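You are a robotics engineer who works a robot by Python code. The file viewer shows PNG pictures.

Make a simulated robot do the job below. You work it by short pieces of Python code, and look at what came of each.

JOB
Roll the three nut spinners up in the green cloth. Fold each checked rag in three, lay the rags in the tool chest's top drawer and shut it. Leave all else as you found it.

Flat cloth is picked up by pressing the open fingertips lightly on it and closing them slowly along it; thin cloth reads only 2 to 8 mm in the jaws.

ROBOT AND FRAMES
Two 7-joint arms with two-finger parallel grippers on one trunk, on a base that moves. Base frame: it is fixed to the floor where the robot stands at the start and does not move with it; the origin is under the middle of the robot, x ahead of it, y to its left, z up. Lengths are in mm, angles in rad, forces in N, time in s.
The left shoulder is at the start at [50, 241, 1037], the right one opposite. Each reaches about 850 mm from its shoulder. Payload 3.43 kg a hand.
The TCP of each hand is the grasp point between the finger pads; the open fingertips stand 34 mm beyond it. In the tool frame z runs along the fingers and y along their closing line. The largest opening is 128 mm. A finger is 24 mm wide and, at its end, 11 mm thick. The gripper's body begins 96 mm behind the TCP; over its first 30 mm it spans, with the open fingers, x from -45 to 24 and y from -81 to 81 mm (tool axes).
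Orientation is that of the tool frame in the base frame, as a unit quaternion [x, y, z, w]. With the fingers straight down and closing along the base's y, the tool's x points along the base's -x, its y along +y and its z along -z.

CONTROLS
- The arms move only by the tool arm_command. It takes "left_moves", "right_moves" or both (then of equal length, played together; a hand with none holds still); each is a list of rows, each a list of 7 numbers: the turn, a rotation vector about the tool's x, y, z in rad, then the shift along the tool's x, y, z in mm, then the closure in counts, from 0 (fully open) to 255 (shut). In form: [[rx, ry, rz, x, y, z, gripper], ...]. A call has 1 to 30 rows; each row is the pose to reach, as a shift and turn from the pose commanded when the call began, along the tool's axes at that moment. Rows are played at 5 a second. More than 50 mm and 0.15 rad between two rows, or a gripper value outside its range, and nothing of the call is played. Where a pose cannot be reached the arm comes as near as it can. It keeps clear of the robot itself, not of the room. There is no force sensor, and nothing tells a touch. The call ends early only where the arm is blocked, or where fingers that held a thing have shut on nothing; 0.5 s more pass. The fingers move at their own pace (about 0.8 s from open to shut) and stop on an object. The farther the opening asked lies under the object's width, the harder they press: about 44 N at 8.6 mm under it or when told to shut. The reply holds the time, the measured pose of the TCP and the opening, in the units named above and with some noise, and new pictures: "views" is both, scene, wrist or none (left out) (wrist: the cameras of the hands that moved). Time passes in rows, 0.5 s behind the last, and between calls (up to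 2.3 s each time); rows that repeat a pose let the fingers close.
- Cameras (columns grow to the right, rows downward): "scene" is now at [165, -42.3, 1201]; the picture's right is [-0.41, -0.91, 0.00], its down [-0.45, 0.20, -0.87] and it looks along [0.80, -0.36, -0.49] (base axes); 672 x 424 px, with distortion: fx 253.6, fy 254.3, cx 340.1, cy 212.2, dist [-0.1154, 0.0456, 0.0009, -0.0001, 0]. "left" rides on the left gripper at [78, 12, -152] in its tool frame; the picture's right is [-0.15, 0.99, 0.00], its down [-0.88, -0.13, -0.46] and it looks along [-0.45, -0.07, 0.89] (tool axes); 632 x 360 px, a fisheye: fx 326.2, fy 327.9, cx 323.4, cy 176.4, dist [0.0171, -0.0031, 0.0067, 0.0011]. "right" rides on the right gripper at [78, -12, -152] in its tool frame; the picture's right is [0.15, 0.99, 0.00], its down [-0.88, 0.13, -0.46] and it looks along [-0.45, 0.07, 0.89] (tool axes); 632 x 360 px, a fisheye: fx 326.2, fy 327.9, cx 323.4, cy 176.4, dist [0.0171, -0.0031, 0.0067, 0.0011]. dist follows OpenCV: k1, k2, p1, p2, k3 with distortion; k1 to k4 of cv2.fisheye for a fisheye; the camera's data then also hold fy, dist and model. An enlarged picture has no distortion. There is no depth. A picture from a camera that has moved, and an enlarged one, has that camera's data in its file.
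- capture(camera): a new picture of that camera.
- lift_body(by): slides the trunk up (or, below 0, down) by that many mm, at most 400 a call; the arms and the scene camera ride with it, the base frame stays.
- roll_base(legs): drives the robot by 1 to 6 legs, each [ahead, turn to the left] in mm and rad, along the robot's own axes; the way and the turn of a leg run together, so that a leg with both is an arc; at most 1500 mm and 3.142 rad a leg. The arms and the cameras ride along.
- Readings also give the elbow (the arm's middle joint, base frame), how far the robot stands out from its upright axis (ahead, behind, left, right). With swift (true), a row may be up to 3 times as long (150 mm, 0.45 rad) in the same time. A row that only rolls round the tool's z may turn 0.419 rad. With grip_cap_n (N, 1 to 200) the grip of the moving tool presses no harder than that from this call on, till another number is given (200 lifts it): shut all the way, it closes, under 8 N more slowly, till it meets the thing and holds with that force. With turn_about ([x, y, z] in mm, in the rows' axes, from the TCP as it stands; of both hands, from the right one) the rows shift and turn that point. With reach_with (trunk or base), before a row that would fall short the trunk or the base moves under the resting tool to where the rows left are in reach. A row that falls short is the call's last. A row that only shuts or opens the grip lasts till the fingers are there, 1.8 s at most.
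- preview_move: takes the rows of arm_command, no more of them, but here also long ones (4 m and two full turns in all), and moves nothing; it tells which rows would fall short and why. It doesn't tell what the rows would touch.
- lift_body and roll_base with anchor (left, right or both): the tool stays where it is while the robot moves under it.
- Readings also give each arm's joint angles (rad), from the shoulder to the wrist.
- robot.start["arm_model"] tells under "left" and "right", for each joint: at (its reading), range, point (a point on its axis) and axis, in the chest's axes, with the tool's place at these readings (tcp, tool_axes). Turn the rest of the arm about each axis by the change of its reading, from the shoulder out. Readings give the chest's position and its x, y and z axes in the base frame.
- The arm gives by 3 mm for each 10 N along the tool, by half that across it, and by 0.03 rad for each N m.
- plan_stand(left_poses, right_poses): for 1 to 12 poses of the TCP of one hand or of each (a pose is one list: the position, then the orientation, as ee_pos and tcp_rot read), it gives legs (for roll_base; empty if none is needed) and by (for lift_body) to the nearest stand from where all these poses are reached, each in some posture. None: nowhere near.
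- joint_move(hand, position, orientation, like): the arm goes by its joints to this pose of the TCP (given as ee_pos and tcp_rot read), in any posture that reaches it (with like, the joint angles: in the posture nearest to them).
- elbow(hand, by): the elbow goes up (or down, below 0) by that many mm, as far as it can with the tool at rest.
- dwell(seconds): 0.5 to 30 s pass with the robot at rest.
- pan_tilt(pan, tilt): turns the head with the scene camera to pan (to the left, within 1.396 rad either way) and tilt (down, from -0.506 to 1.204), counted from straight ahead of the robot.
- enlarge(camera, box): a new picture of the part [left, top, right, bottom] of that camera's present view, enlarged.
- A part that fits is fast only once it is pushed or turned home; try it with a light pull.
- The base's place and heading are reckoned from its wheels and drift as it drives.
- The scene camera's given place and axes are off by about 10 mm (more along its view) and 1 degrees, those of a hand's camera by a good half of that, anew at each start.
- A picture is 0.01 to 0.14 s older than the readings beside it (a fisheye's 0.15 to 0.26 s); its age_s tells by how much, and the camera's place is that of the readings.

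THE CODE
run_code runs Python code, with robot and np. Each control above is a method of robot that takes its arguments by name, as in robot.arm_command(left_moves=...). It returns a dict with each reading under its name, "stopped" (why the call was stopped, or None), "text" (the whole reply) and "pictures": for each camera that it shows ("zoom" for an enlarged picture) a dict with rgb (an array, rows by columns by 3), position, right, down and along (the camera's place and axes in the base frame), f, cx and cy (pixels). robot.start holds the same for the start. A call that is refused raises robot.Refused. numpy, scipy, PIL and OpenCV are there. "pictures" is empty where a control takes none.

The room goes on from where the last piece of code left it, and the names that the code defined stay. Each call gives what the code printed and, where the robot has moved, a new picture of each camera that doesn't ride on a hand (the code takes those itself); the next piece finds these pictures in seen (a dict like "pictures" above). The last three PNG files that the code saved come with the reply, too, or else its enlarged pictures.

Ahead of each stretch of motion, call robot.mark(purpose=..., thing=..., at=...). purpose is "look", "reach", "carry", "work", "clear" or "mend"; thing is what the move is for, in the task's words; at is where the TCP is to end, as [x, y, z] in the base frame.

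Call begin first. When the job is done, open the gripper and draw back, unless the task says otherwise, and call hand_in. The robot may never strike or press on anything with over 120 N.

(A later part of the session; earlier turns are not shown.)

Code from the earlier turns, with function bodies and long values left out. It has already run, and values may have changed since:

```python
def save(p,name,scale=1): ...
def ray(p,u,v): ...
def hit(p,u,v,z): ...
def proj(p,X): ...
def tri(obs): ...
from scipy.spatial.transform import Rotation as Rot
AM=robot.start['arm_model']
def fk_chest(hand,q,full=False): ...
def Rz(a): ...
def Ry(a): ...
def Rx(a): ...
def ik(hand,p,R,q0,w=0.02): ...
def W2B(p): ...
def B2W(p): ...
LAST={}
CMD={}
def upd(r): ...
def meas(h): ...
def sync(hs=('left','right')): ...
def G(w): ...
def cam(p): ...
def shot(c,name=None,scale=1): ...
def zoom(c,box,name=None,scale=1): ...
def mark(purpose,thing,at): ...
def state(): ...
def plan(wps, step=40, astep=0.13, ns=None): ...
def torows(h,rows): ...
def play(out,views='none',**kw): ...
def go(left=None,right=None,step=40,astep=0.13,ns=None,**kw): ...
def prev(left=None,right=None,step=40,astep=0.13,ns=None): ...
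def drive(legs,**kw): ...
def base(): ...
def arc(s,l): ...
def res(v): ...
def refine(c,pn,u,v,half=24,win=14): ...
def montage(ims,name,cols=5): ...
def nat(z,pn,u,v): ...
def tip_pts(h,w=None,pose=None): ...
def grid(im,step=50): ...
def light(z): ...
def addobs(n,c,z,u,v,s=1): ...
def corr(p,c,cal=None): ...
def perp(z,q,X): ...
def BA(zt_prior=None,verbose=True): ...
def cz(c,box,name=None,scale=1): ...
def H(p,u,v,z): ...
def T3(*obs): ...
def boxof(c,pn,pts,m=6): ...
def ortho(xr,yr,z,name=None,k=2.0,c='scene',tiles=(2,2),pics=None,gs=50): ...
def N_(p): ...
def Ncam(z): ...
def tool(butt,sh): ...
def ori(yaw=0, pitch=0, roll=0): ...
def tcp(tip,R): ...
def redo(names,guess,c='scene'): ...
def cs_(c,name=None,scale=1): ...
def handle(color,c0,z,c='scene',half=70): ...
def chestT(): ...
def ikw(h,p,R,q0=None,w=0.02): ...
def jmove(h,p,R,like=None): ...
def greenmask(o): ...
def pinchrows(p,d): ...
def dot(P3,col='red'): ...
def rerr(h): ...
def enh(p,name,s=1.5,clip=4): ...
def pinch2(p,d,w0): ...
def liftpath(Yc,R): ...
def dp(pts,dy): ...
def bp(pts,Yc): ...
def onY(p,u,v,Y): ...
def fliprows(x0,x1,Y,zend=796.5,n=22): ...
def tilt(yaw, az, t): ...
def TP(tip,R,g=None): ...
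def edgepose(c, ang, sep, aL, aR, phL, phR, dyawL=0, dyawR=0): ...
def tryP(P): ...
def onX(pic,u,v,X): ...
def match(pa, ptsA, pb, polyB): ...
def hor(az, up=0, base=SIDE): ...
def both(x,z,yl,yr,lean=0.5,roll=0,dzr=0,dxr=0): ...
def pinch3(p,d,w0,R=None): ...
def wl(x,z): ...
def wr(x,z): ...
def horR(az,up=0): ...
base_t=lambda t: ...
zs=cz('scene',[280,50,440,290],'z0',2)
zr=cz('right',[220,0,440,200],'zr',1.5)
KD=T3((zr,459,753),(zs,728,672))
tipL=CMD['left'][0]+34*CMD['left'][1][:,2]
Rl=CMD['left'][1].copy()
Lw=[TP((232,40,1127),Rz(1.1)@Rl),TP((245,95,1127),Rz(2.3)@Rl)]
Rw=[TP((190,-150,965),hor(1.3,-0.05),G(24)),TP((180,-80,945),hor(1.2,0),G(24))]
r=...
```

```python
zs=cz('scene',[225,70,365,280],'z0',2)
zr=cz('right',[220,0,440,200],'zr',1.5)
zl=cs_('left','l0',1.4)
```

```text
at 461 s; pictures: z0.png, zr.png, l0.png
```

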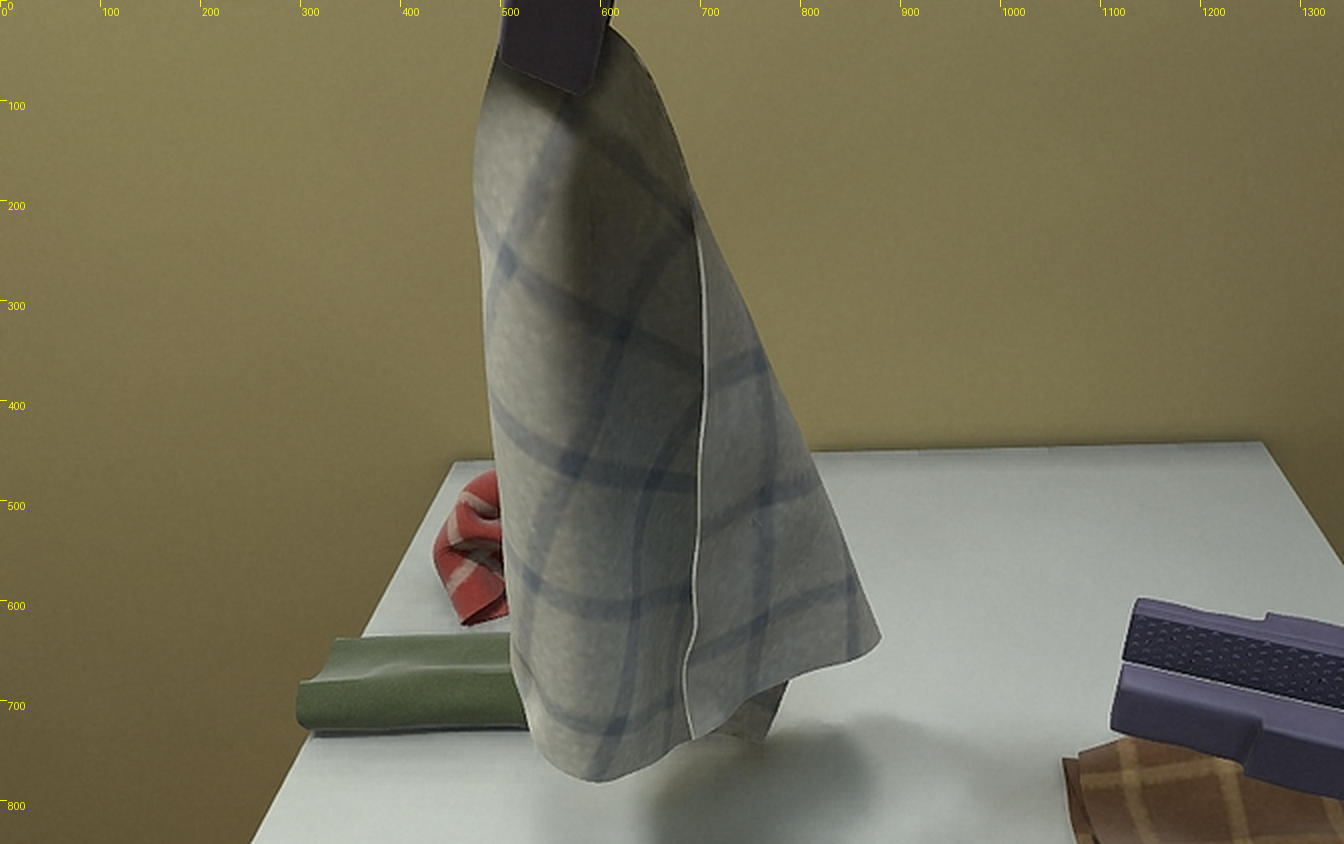

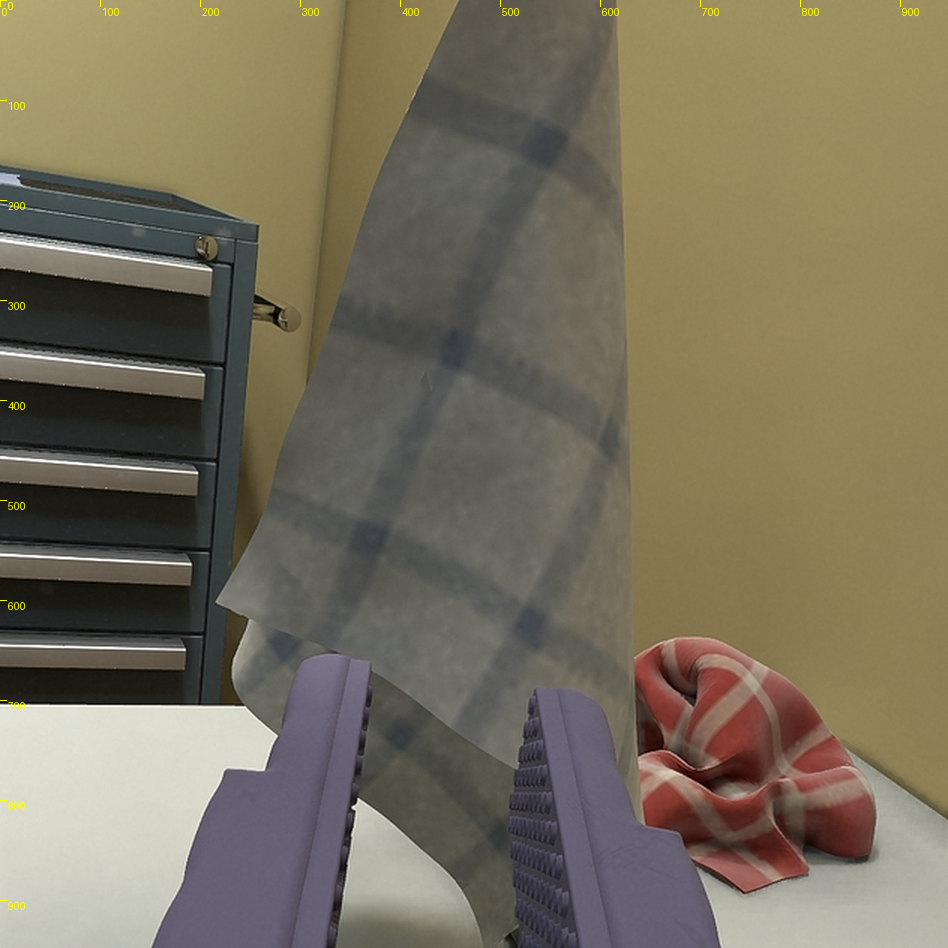

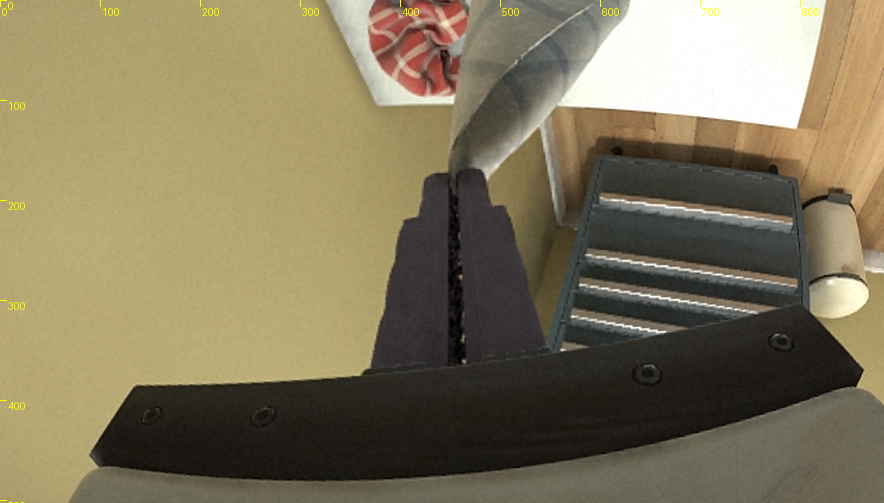

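```python
KC=T3((zr,216,601),(zs,694,738)); print(KC)
print('stripe x',T3((zr,370,540),(zs,762,625)),T3((zr,455,352),(zs,768,497)),T3((zr,545,148),(zs,757,360)))
match(zs,[(685,670),(696,600),(700,500),(706,370)],zr,[(216,601),(250,545),(272,490),(285,435),(335,305),(380,175),(425,75),(460,0)])
tipL=CMD['left'][0]+34*CMD['left'][1][:,2]; Rl=CMD['left'][1].copy()
a=0.6; newtip=np.array([285,115,1127.]); Kn=newtip+Rz(a)@(KC[0]-tipL); print(Kn)
az=0.75; RRg=hor(az,0)
Lw=[TP(newtip,Rz(a)@Rl)]; Rw=[TP(Kn-45*RRg[:,2]+[0,0,10],RRg,G(30))]
r=prev(left=Lw+[(None,None,None)],right=Rw+[TP(Kn+22*RRg[:,2]+[0,0,10],RRg)],astep=0.1)
```

```text
(array([177.1 ,  73.46, 915.79]), [0.7, 0.7])
stripe x (array([209.28,  48.53, 941.71]), [0.3, 0.3]) (array([222.76,  43.87, 989.72]), [0.6, 0.6]) (array([ 237.48,   45.32, 1035.15]), [0.5, 0.5])
(685, 670) [264. 510.] [188.   75.  940.5] [0.1, 0.1]
(696, 600) [297. 404.] [192.1  68.4 969.6] [0.0, 0.0]
(700, 500) [351. 258.] [ 200.6   64.  1005. ] [0.0, 0.0]
(706, 370) [426.  72.] [ 211.6   58.9 1045.5] [0.1, 0.1]
[241.12  58.88 915.79]
8 rows: left hand would fall short: row 6, 7, 8 (row 6: the arm would meet the robot's body; short by 2.0 mm and 0.105 rad; the last pose is in reach with the trunk moved by 100.0 mm; with reach_with the robot looks for a place from which the rows are in reach)
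at 461 s; pictures: scene
```

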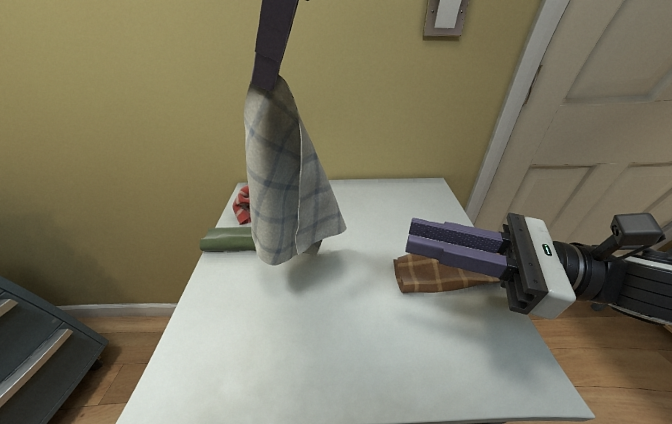

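```python
for a,nt in[(1.2,(215,220,1120)),(1.2,(180,240,1115)),(1.0,(200,220,1115)),(1.3,(160,230,1110))]:
    newtip=np.array(nt,float); Kn=newtip+Rz(a)@(KC[0]-tipL)
    az=np.radians(-42)+a+0.45; RRg=hor(az,0)
    Lw=[TP((newtip+tipL)/2+[0,20,0],Rz(a/2)@Rl),TP(newtip,Rz(a)@Rl),(None,None,None)]
    Rw=[TP((170,-20,935),hor(1.1,0),G(30)),TP(Kn-60*RRg[:,2]+[0,0,10],RRg,G(30)),TP(Kn+22*RRg[:,2]+[0,0,10],RRg)]
    print(a,nt,np.round(Kn),np.degrees(az)); r=prev(left=Lw,right=Rw,astep=0.1)
```

```text
1.2 (215, 220, 1120) [210. 149. 909.] 52.538036196585836
15 rows: left hand would fall short: row 11, 12, 13, 14, 15 (row 11: joint 3, 6 at its end (1 is at the shoulder); short by 6.0 mm and 0.122 rad; the last pose is in reach with the trunk moved by 50.0 mm; with reach_with the robot looks for a place from which the rows are in reach)
1.2 (180, 240, 1115) [175. 169. 904.] 52.538036196585836
15 rows: left hand would fall short: row 12, 13, 14, 15 (row 12: joint 3, 6 at its end (1 is at the shoulder); short by 2.0 mm and 0.105 rad; the last pose is in reach with the trunk moved by 50.0 mm; with reach_with the robot looks for a place from which the rows are in reach)
right hand would fall short: row 9, 10, 11 (row 9: joint 4 at its end (1 is at the shoulder); short by 25.0 mm and 0.035 rad; another posture of the arm reaches the last pose; with reach_with the robot looks for a place from which the rows are in reach)
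1.0 (200, 220, 1115) [181. 151. 904.] 41.07888029396937
13 rows: right hand would fall short: row 7, 8, 9, 10, 11, 12 (row 7: joint 4 at its end (1 is at the shoulder); short by 32.0 mm and 0.087 rad; another posture of the arm reaches the last pose; with reach_with the robot looks for a place from which the rows are in reach)
1.3 (160, 230, 1110) [163. 159. 899.] 58.26761414789407
17 rows: left hand would fall short: row 13, 14, 15, 16, 17 (row 13: joint 3, 6 at its end (1 is at the shoulder); short by 4.0 mm and 0.07 rad; the last pose is in reach with the trunk moved by 50.0 mm; with reach_with the robot looks for a place from which the rows are in reach)
right hand would fall short: row 11, 12 (row 11: joint 4 at its end (1 is at the shoulder); short by 11.0 mm and 0.017 rad; another posture of the arm reaches the last pose; with reach_with the robot looks for a place from which the rows are in reach)
at 461 s; pictures: scene
```

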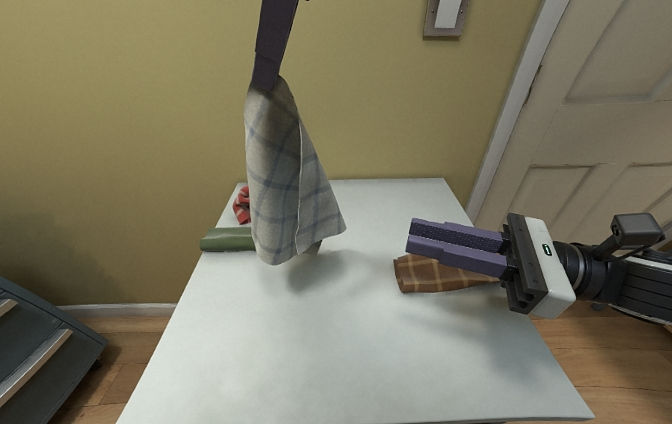

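```python
a=1.05; newtip=np.array([232,220,1115.]); Kn=newtip+Rz(a)@(KC[0]-tipL)
az=np.radians(45); RRg=hor(az,0)
Lw=[TP((newtip+tipL)/2+[0,20,0],Rz(a/2)@Rl),TP(newtip,Rz(a)@Rl)]
Rw=[TP((178,-10,932),hor(1.05,0),G(30)),TP(Kn-55*RRg[:,2]+[5,-10,10],hor(az+0.08,0),G(30))]
r=prev(left=Lw+[(None,None,None)],right=Rw+[TP(Kn+22*RRg[:,2]+[0,0,10],RRg)],astep=0.1)
if 'every row' in r['text']:
    mark('reach','white checked rag',tcp(Kn,RRg))
    r=go(left=Lw,right=Rw,astep=0.09)
    state()
```

```text
15 rows: left hand would fall short: row 12, 13, 14, 15 (row 12: joint 3, 6 at its end (1 is at the shoulder); short by 1.0 mm and 0.07 rad; the last pose is in reach with the trunk moved by 50.0 mm; with reach_with the robot looks for a place from which the rows are in reach)
at 461 s; pictures: scene
```

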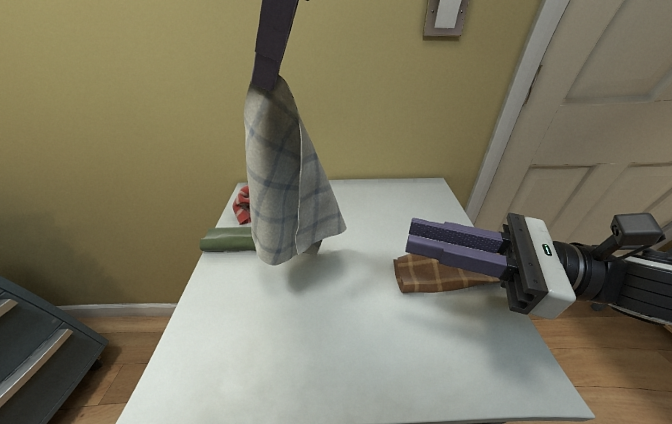

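```python
Lw=[TP((newtip+tipL)/2+[0,20,0],Ry(-0.07)@Rz(a/2)@Rl),TP(newtip,Ry(-0.16)@Rz(a)@Rl)]
r=prev(left=Lw+[(None,None,None)],right=Rw+[TP(Kn+22*RRg[:,2]+[0,0,10],RRg)],astep=0.1)
if 'every row' in r['text']:
    mark('reach','white checked rag',tcp(Kn,RRg))
    r=go(left=Lw,right=Rw,astep=0.09)
    state()
```

```text
15 rows: every row is in reach
NOTE ["left joints allow a turn about the tool's z of: [2.967, -2.967]", "right joints allow a turn about the tool's z of: [1.396, -2.443]"]
left [ 231.74  199.78 1142.9 ] cmd-d [-0.17 -0.07  0.51] rot err 0.005 w 1.9 q [2.597, 0.033, -2.323, 1.127, -0.941, 2.023, 0.047] elb [  -1.  246. 1294.]
right [160.33  74.97 913.6 ] cmd-d [-0.63 -0.63 -0.19] rot err 0.007 w 31.2 q [0.278, 0.442, -0.925, 2.417, -0.059, -0.674, -2.613] elb [ -84. -350.  763.]
robot [-221.75    7.77] hd -0.004 chest [-223.66    9.68 1035.9 ] t 463.9 stopped None
at 464 s; pictures: scene
```

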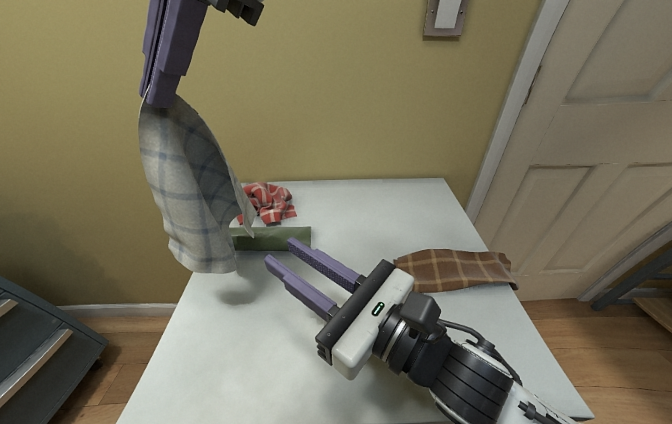

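```python
zs=cz('scene',[150,130,300,290],'z0',1.9)
zr=cz('right',[230,0,430,200],'zr',1.5)
```

```text
at 466 s; pictures: z0.png, zr.png
```

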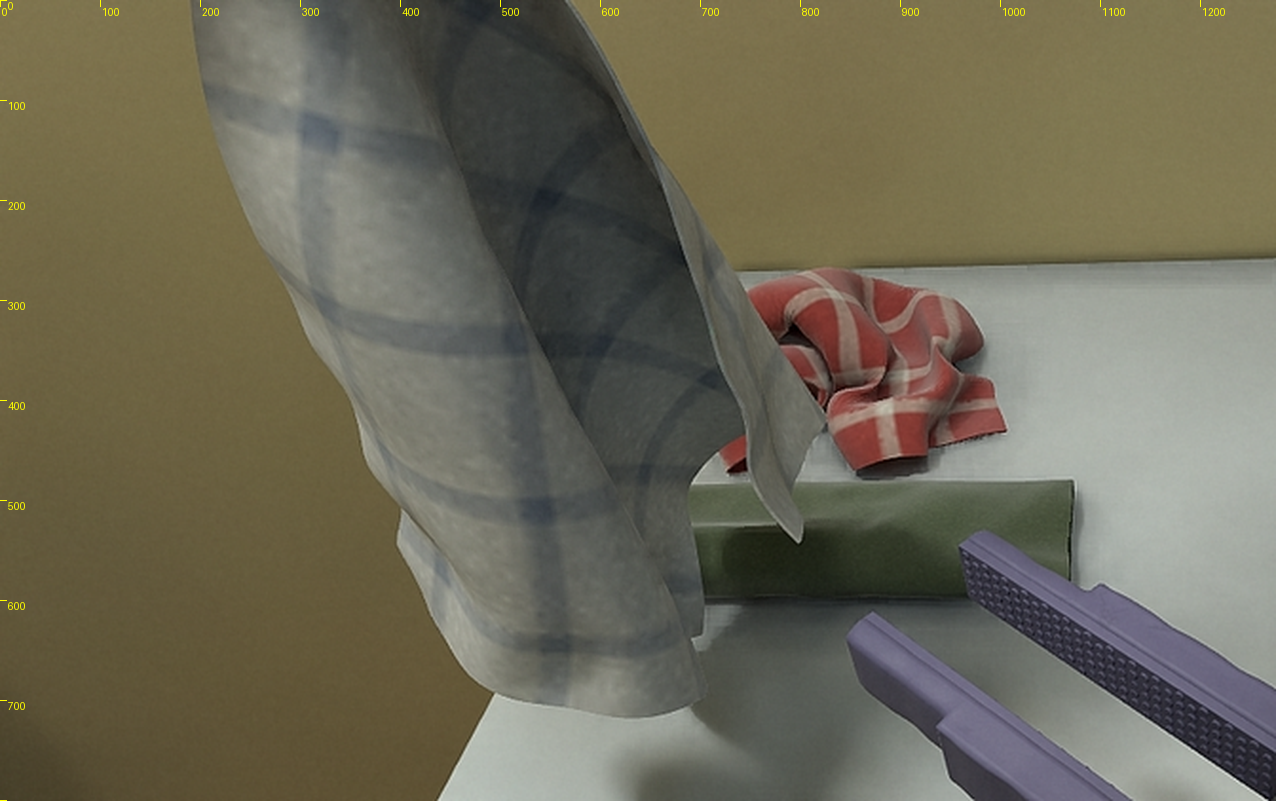

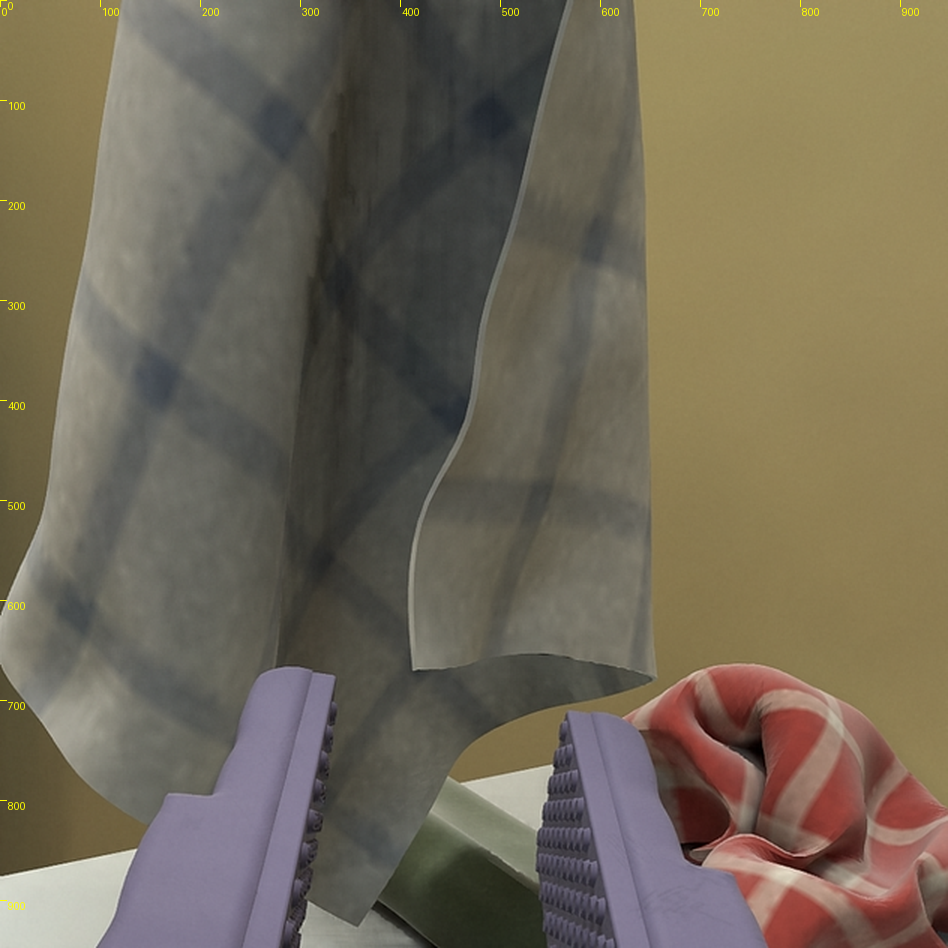

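```python
print(state())
print(T3((zr,414,670),(zs,800,542)))
a=cs_('scene','a',2); b=cs_('right','b',2)
```

```text
left [ 231.74  199.78 1142.9 ] cmd-d [-0.17 -0.07  0.51] rot err 0.005 w 1.9 q [2.597, 0.033, -2.323, 1.127, -0.941, 2.023, 0.047] elb [  -1.  246. 1294.]
right [160.33  74.97 913.6 ] cmd-d [-0.63 -0.63 -0.19] rot err 0.007 w 31.2 q [0.278, 0.442, -0.925, 2.417, -0.059, -0.674, -2.613] elb [ -84. -350.  763.]
robot [-221.75    7.77] hd -0.004 chest [-223.66    9.68 1035.9 ] t 463.9 stopped None
None
(array([215.74, 147.03, 908.99]), [0.6, 0.6])
at 467 s; pictures: a.png, b.png
```

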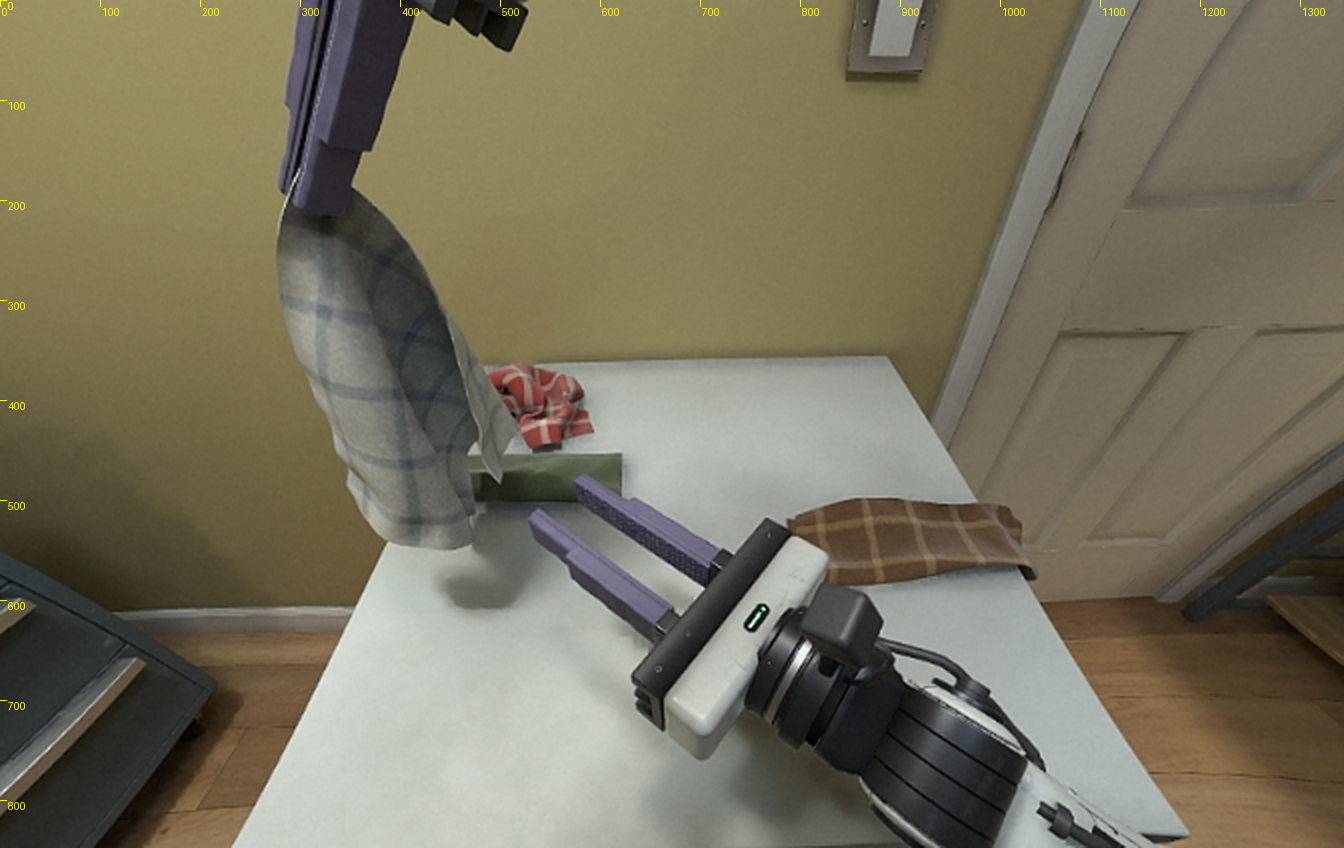

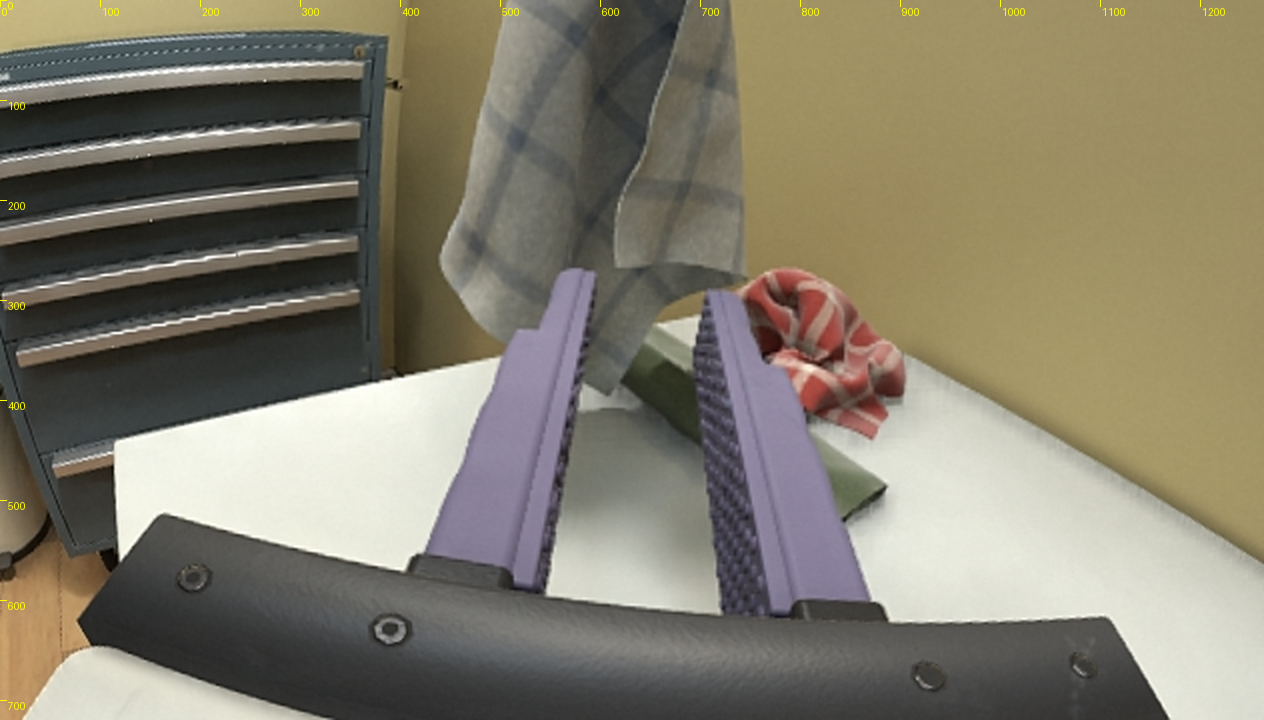

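```python
zr=cz('right',[260,60,400,170],'zr',2); zs=cz('scene',[200,170,290,260],'zs',2)
print(zr['rgb'].shape if 'rgb' in zr else zr.keys())
```

```text
(632, 632, 3)
at 467 s; pictures: zr.png, zs.png
```

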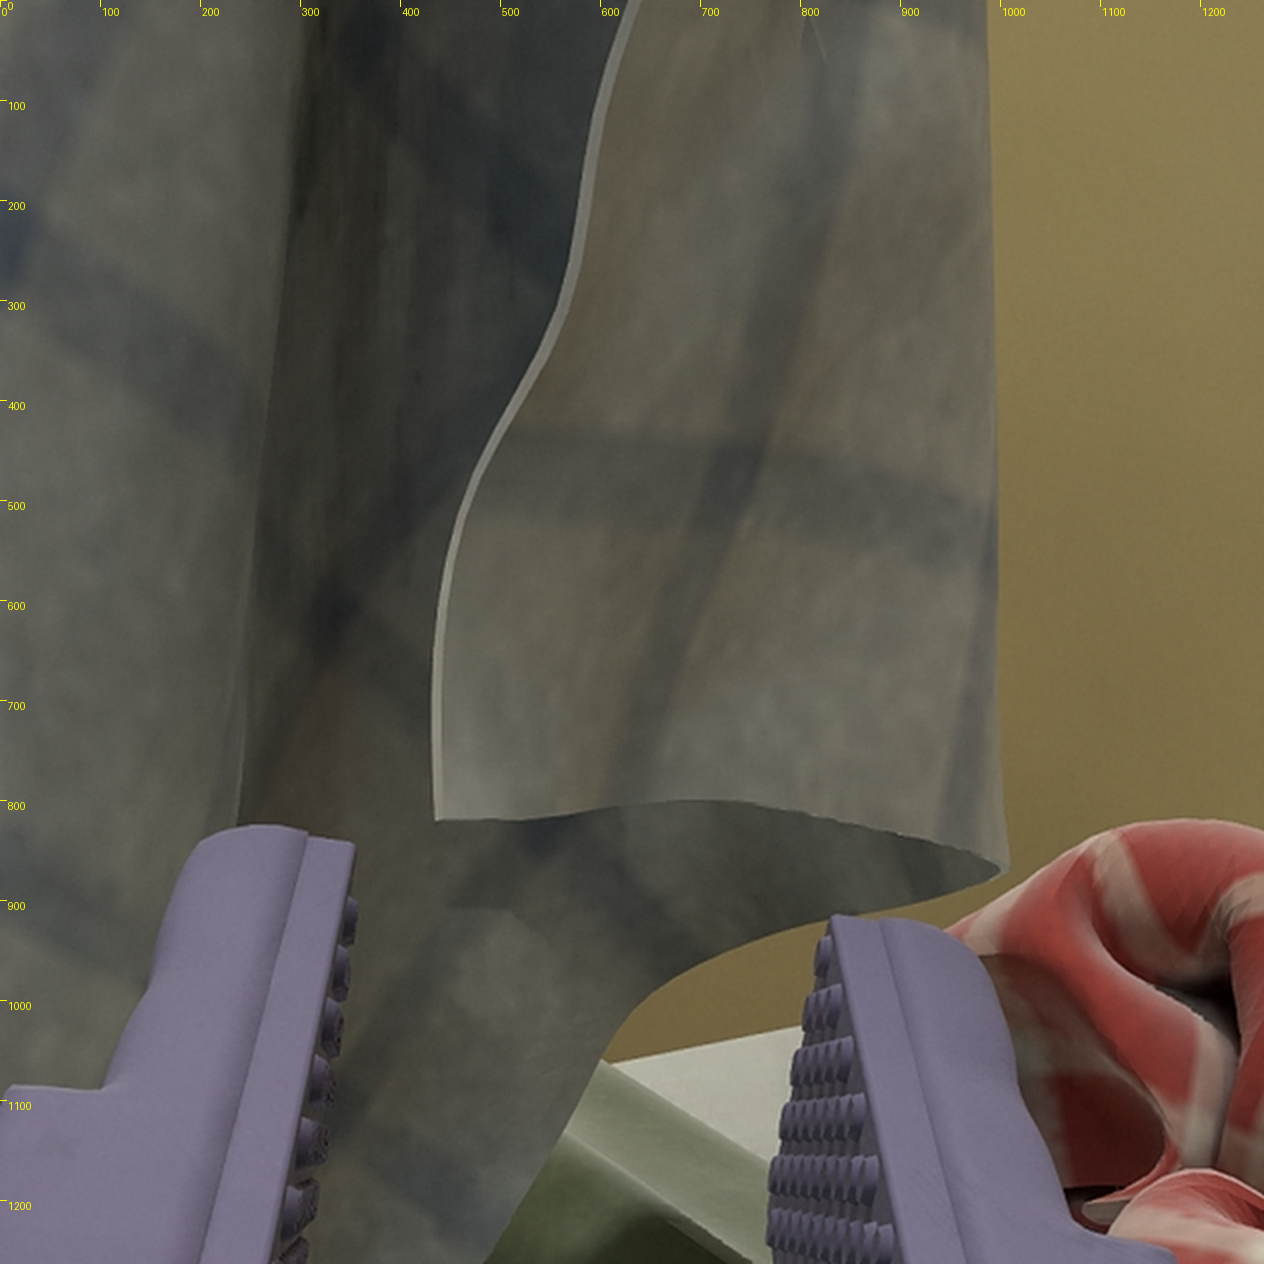

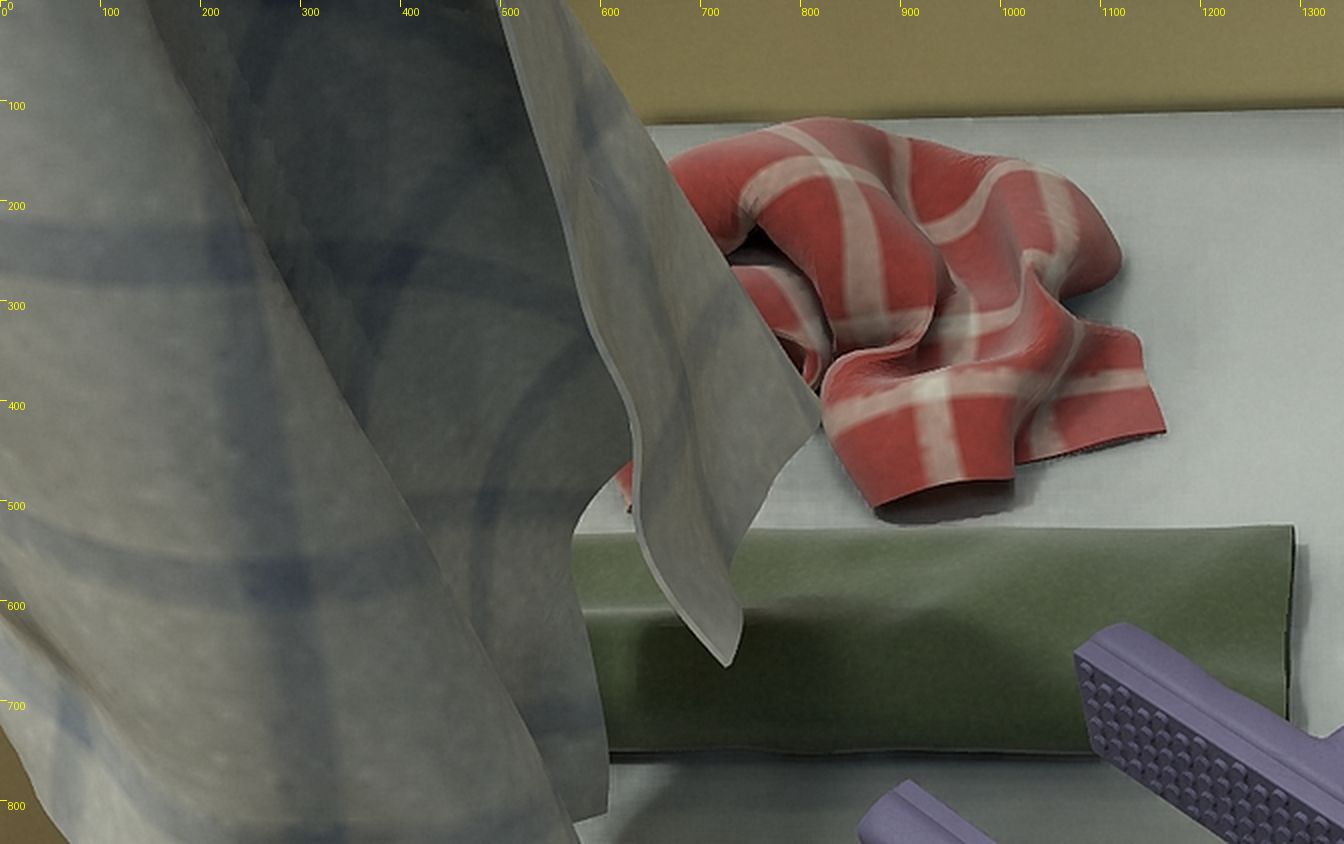

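```python
print(T3((zr,437,820),(zs,728,665)))
match(zr,[(530,820),(620,805),(720,800),(850,825),(1005,868)],zs,[(728,665),(743,620),(730,575),(750,520),(790,460),(822,420)])
match(zr,[(433,700),(445,570),(480,470),(560,310),(590,150)],zs,[(728,665),(680,610),(640,540),(635,440),(590,320),(560,210),(500,0)])
```

```text
(array([211.29, 152.71, 908.46]), [0.7, 0.7])
(530, 820) [739. 631.] [222.3 153.6 906.5] [0.1, 0.1]
(620, 805) [730. 575.] [239.4 160.1 903.7] [0.1, 0.1]
(720, 800) [748. 524.] [253.8 160.6 902.6] [0.0, 0.0]
(850, 825) [782. 472.] [273.7 160.1 897.9] [0.1, 0.1]
(1005, 868) [821. 422.] [299.8 159.7 889.6] [0.7, 0.7]
(433, 700) [699. 632.] [209.5 154.3 918.9] [0.0, 0.0]
(445, 570) [661. 576.] [212.5 158.7 928.9] [0.1, 0.1]
(480, 470) [639. 520.] [217.3 161.6 936.8] [0.0, 0.0]
(560, 310) [631. 430.] [223.1 160.8 950.8] [0.0, 0.0]
(590, 150) [604. 358.] [225.  162.1 963.9] [0.0, 0.0]
at 467 s; pictures: none, as the robot has not moved
```

```python
C=np.array([211.3,152.7,908.5]); az=0.76
d=np.array([np.cos(az),np.sin(az),0]); n=np.array([-np.sin(az),np.cos(az),0]); R=hor(az,0)
tipf=C+21*d-4*n+[0,0,10]
wps=[TP(tipf-30*d,R,G(31)),TP(tipf,R,G(31))]
r=prev(right=wps,step=25)
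if 'every row' in r['text']:
    mark('reach','white checked rag, second corner',tcp(tipf,R))
    go(right=wps+[(None,None,255)],step=22)
    state()
    a=cs_('scene','a',2); b=cs_('right','b',2)
```

```text
4 rows: every row is in reach
NOTE ["right joints allow a turn about the tool's z of: [0.349, -2.443]", 'stopped in row 5 (right hand): the arm was blocked; the commanded pose is now the measured one']
STOPPED stopped in row 5 (right hand): the arm was blocked; the commanded pose is now the measured one
left [ 231.48  198.44 1143.1 ] cmd-d [-0.44 -1.41  0.71] rot err 0.005 w 1.9 q [2.609, 0.023, -2.349, 1.129, -0.92, 2.007, 0.035] elb [  -4.  243. 1297.]
right [186.1  124.72 915.2 ] cmd-d [0. 0. 0.] rot err 0.000 w 31.2 q [0.237, 0.136, -0.941, 2.255, -0.213, -0.768, -2.714] elb [ -91. -258.  739.]
robot [-222.4    7.3] hd -0.004 chest [-224.32    9.31 1036.3 ] t 469.1 stopped stopped in row 5 (right hand): the arm was blocked; the commanded pose is now the measured one
at 470 s; pictures: scene, a.png, b.png
```

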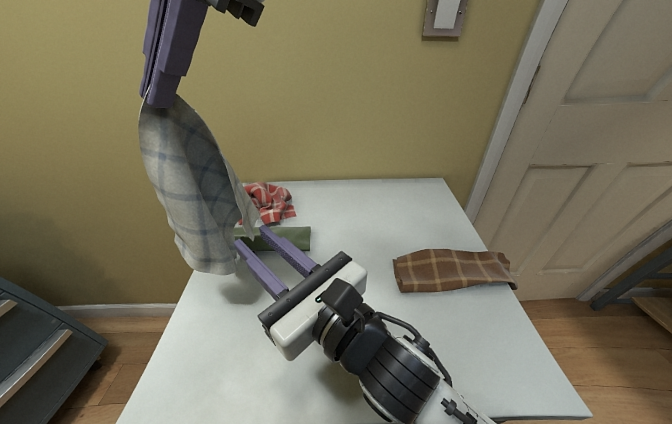

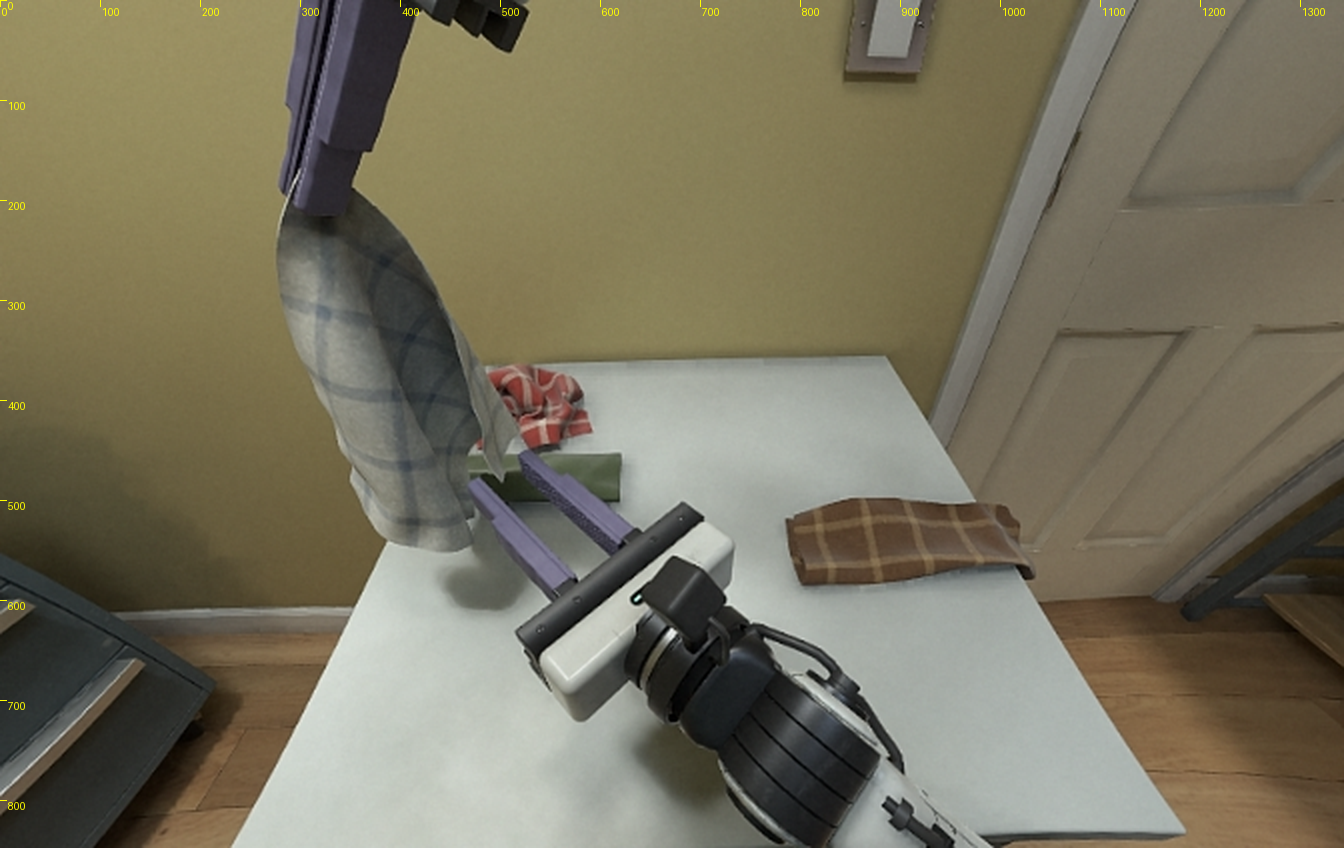

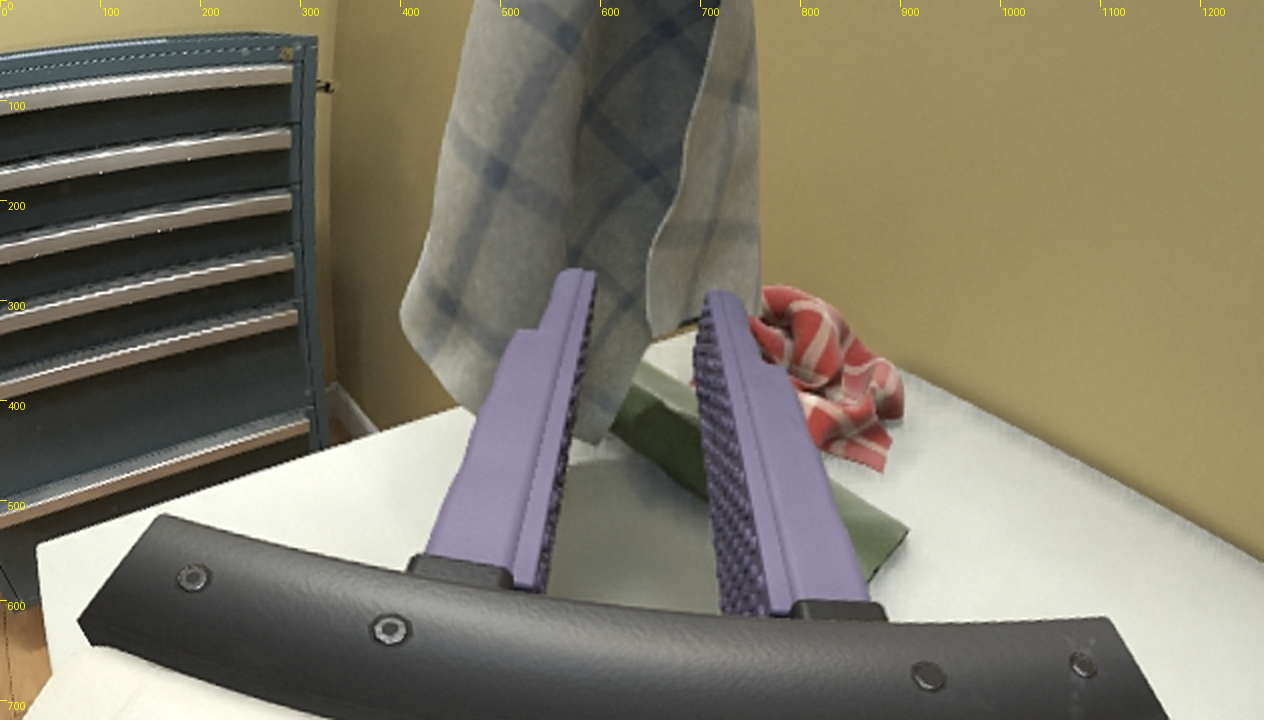

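```python
def jpts(h,q=None):
    q=np.array(LAST[h+'_joint angles'] if q is None else q,float); m=AM[h]
    Rm=np.eye(3); t=np.zeros(3); out=[]
    for i in range(7):
        p=Rm@np.array(m['point'][i])+t; a=Rm@np.array(m['axis'][i]); out.append(p)
        Ri=Rot.from_rotvec(a/np.linalg.norm(a)*(q[i]-m['at'][i])).as_matrix()
        t=Ri@(t-p)+p; Rm=Ri@Rm
    out.append(Rm@np.array(m['tcp'])+t)
    c,C=chestT()
    return np.array([C@p+c for p in out])
print(jpts('right').round())
```

```text
[[-175. -168. 1036.]
 [-175. -232. 1036.]
 [-153. -245.  947.]
 [ -91. -258.  738.]
 [ -49. -183.  785.]
 [  16.  -39.  914.]
 [  55.   -1.  914.]
 [ 186.  125.  914.]]
at 470 s; pictures: none, as the robot has not moved
```

```python
mark('mend','right forearm clear of the table edge',CMD['right'][0]+[0,0,70])
gl,gr=CMD['left'][2],CMD['right'][2]
r=robot.lift_body(by=70); upd(r); sync(); state(); print(CMD['left'][2],CMD['right'][2],gl,gr)
print(jpts('right').round())
```

```text
left [ 231.65  198.66 1211.6 ] cmd-d [0. 0. 0.] rot err 0.000 w 1.9 q [2.608, 0.024, -2.347, 1.134, -0.922, 2.005, 0.038] elb [  -3.  243. 1366.]
right [186.32 124.55 984.3 ] cmd-d [0. 0. 0.] rot err 0.000 w 31.2 q [0.236, 0.136, -0.941, 2.255, -0.215, -0.764, -2.716] elb [ -92. -258.  809.]
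robot [-227.31    7.09] hd -0.004 chest [-224.32    9.31 1106.6 ] t 471.9 stopped None
255.0 255.0 255.0 255.0
[[-175. -168. 1107.]
 [-175. -232. 1107.]
 [-154. -245. 1017.]
 [ -91. -258.  809.]
 [ -50. -183.  855.]
 [  16.  -39.  984.]
 [  55.   -1.  984.]
 [ 186.  125.  985.]]
at 472 s; pictures: scene
```

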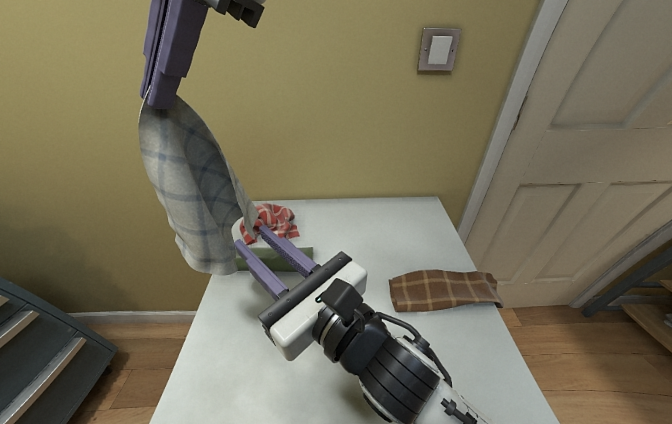

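```python
zr=cz('right',[260,80,400,190],'zr',2); zs=cz('scene',[200,180,290,270],'zs',2)
```

```text
at 473 s; pictures: zr.png, zs.png
```

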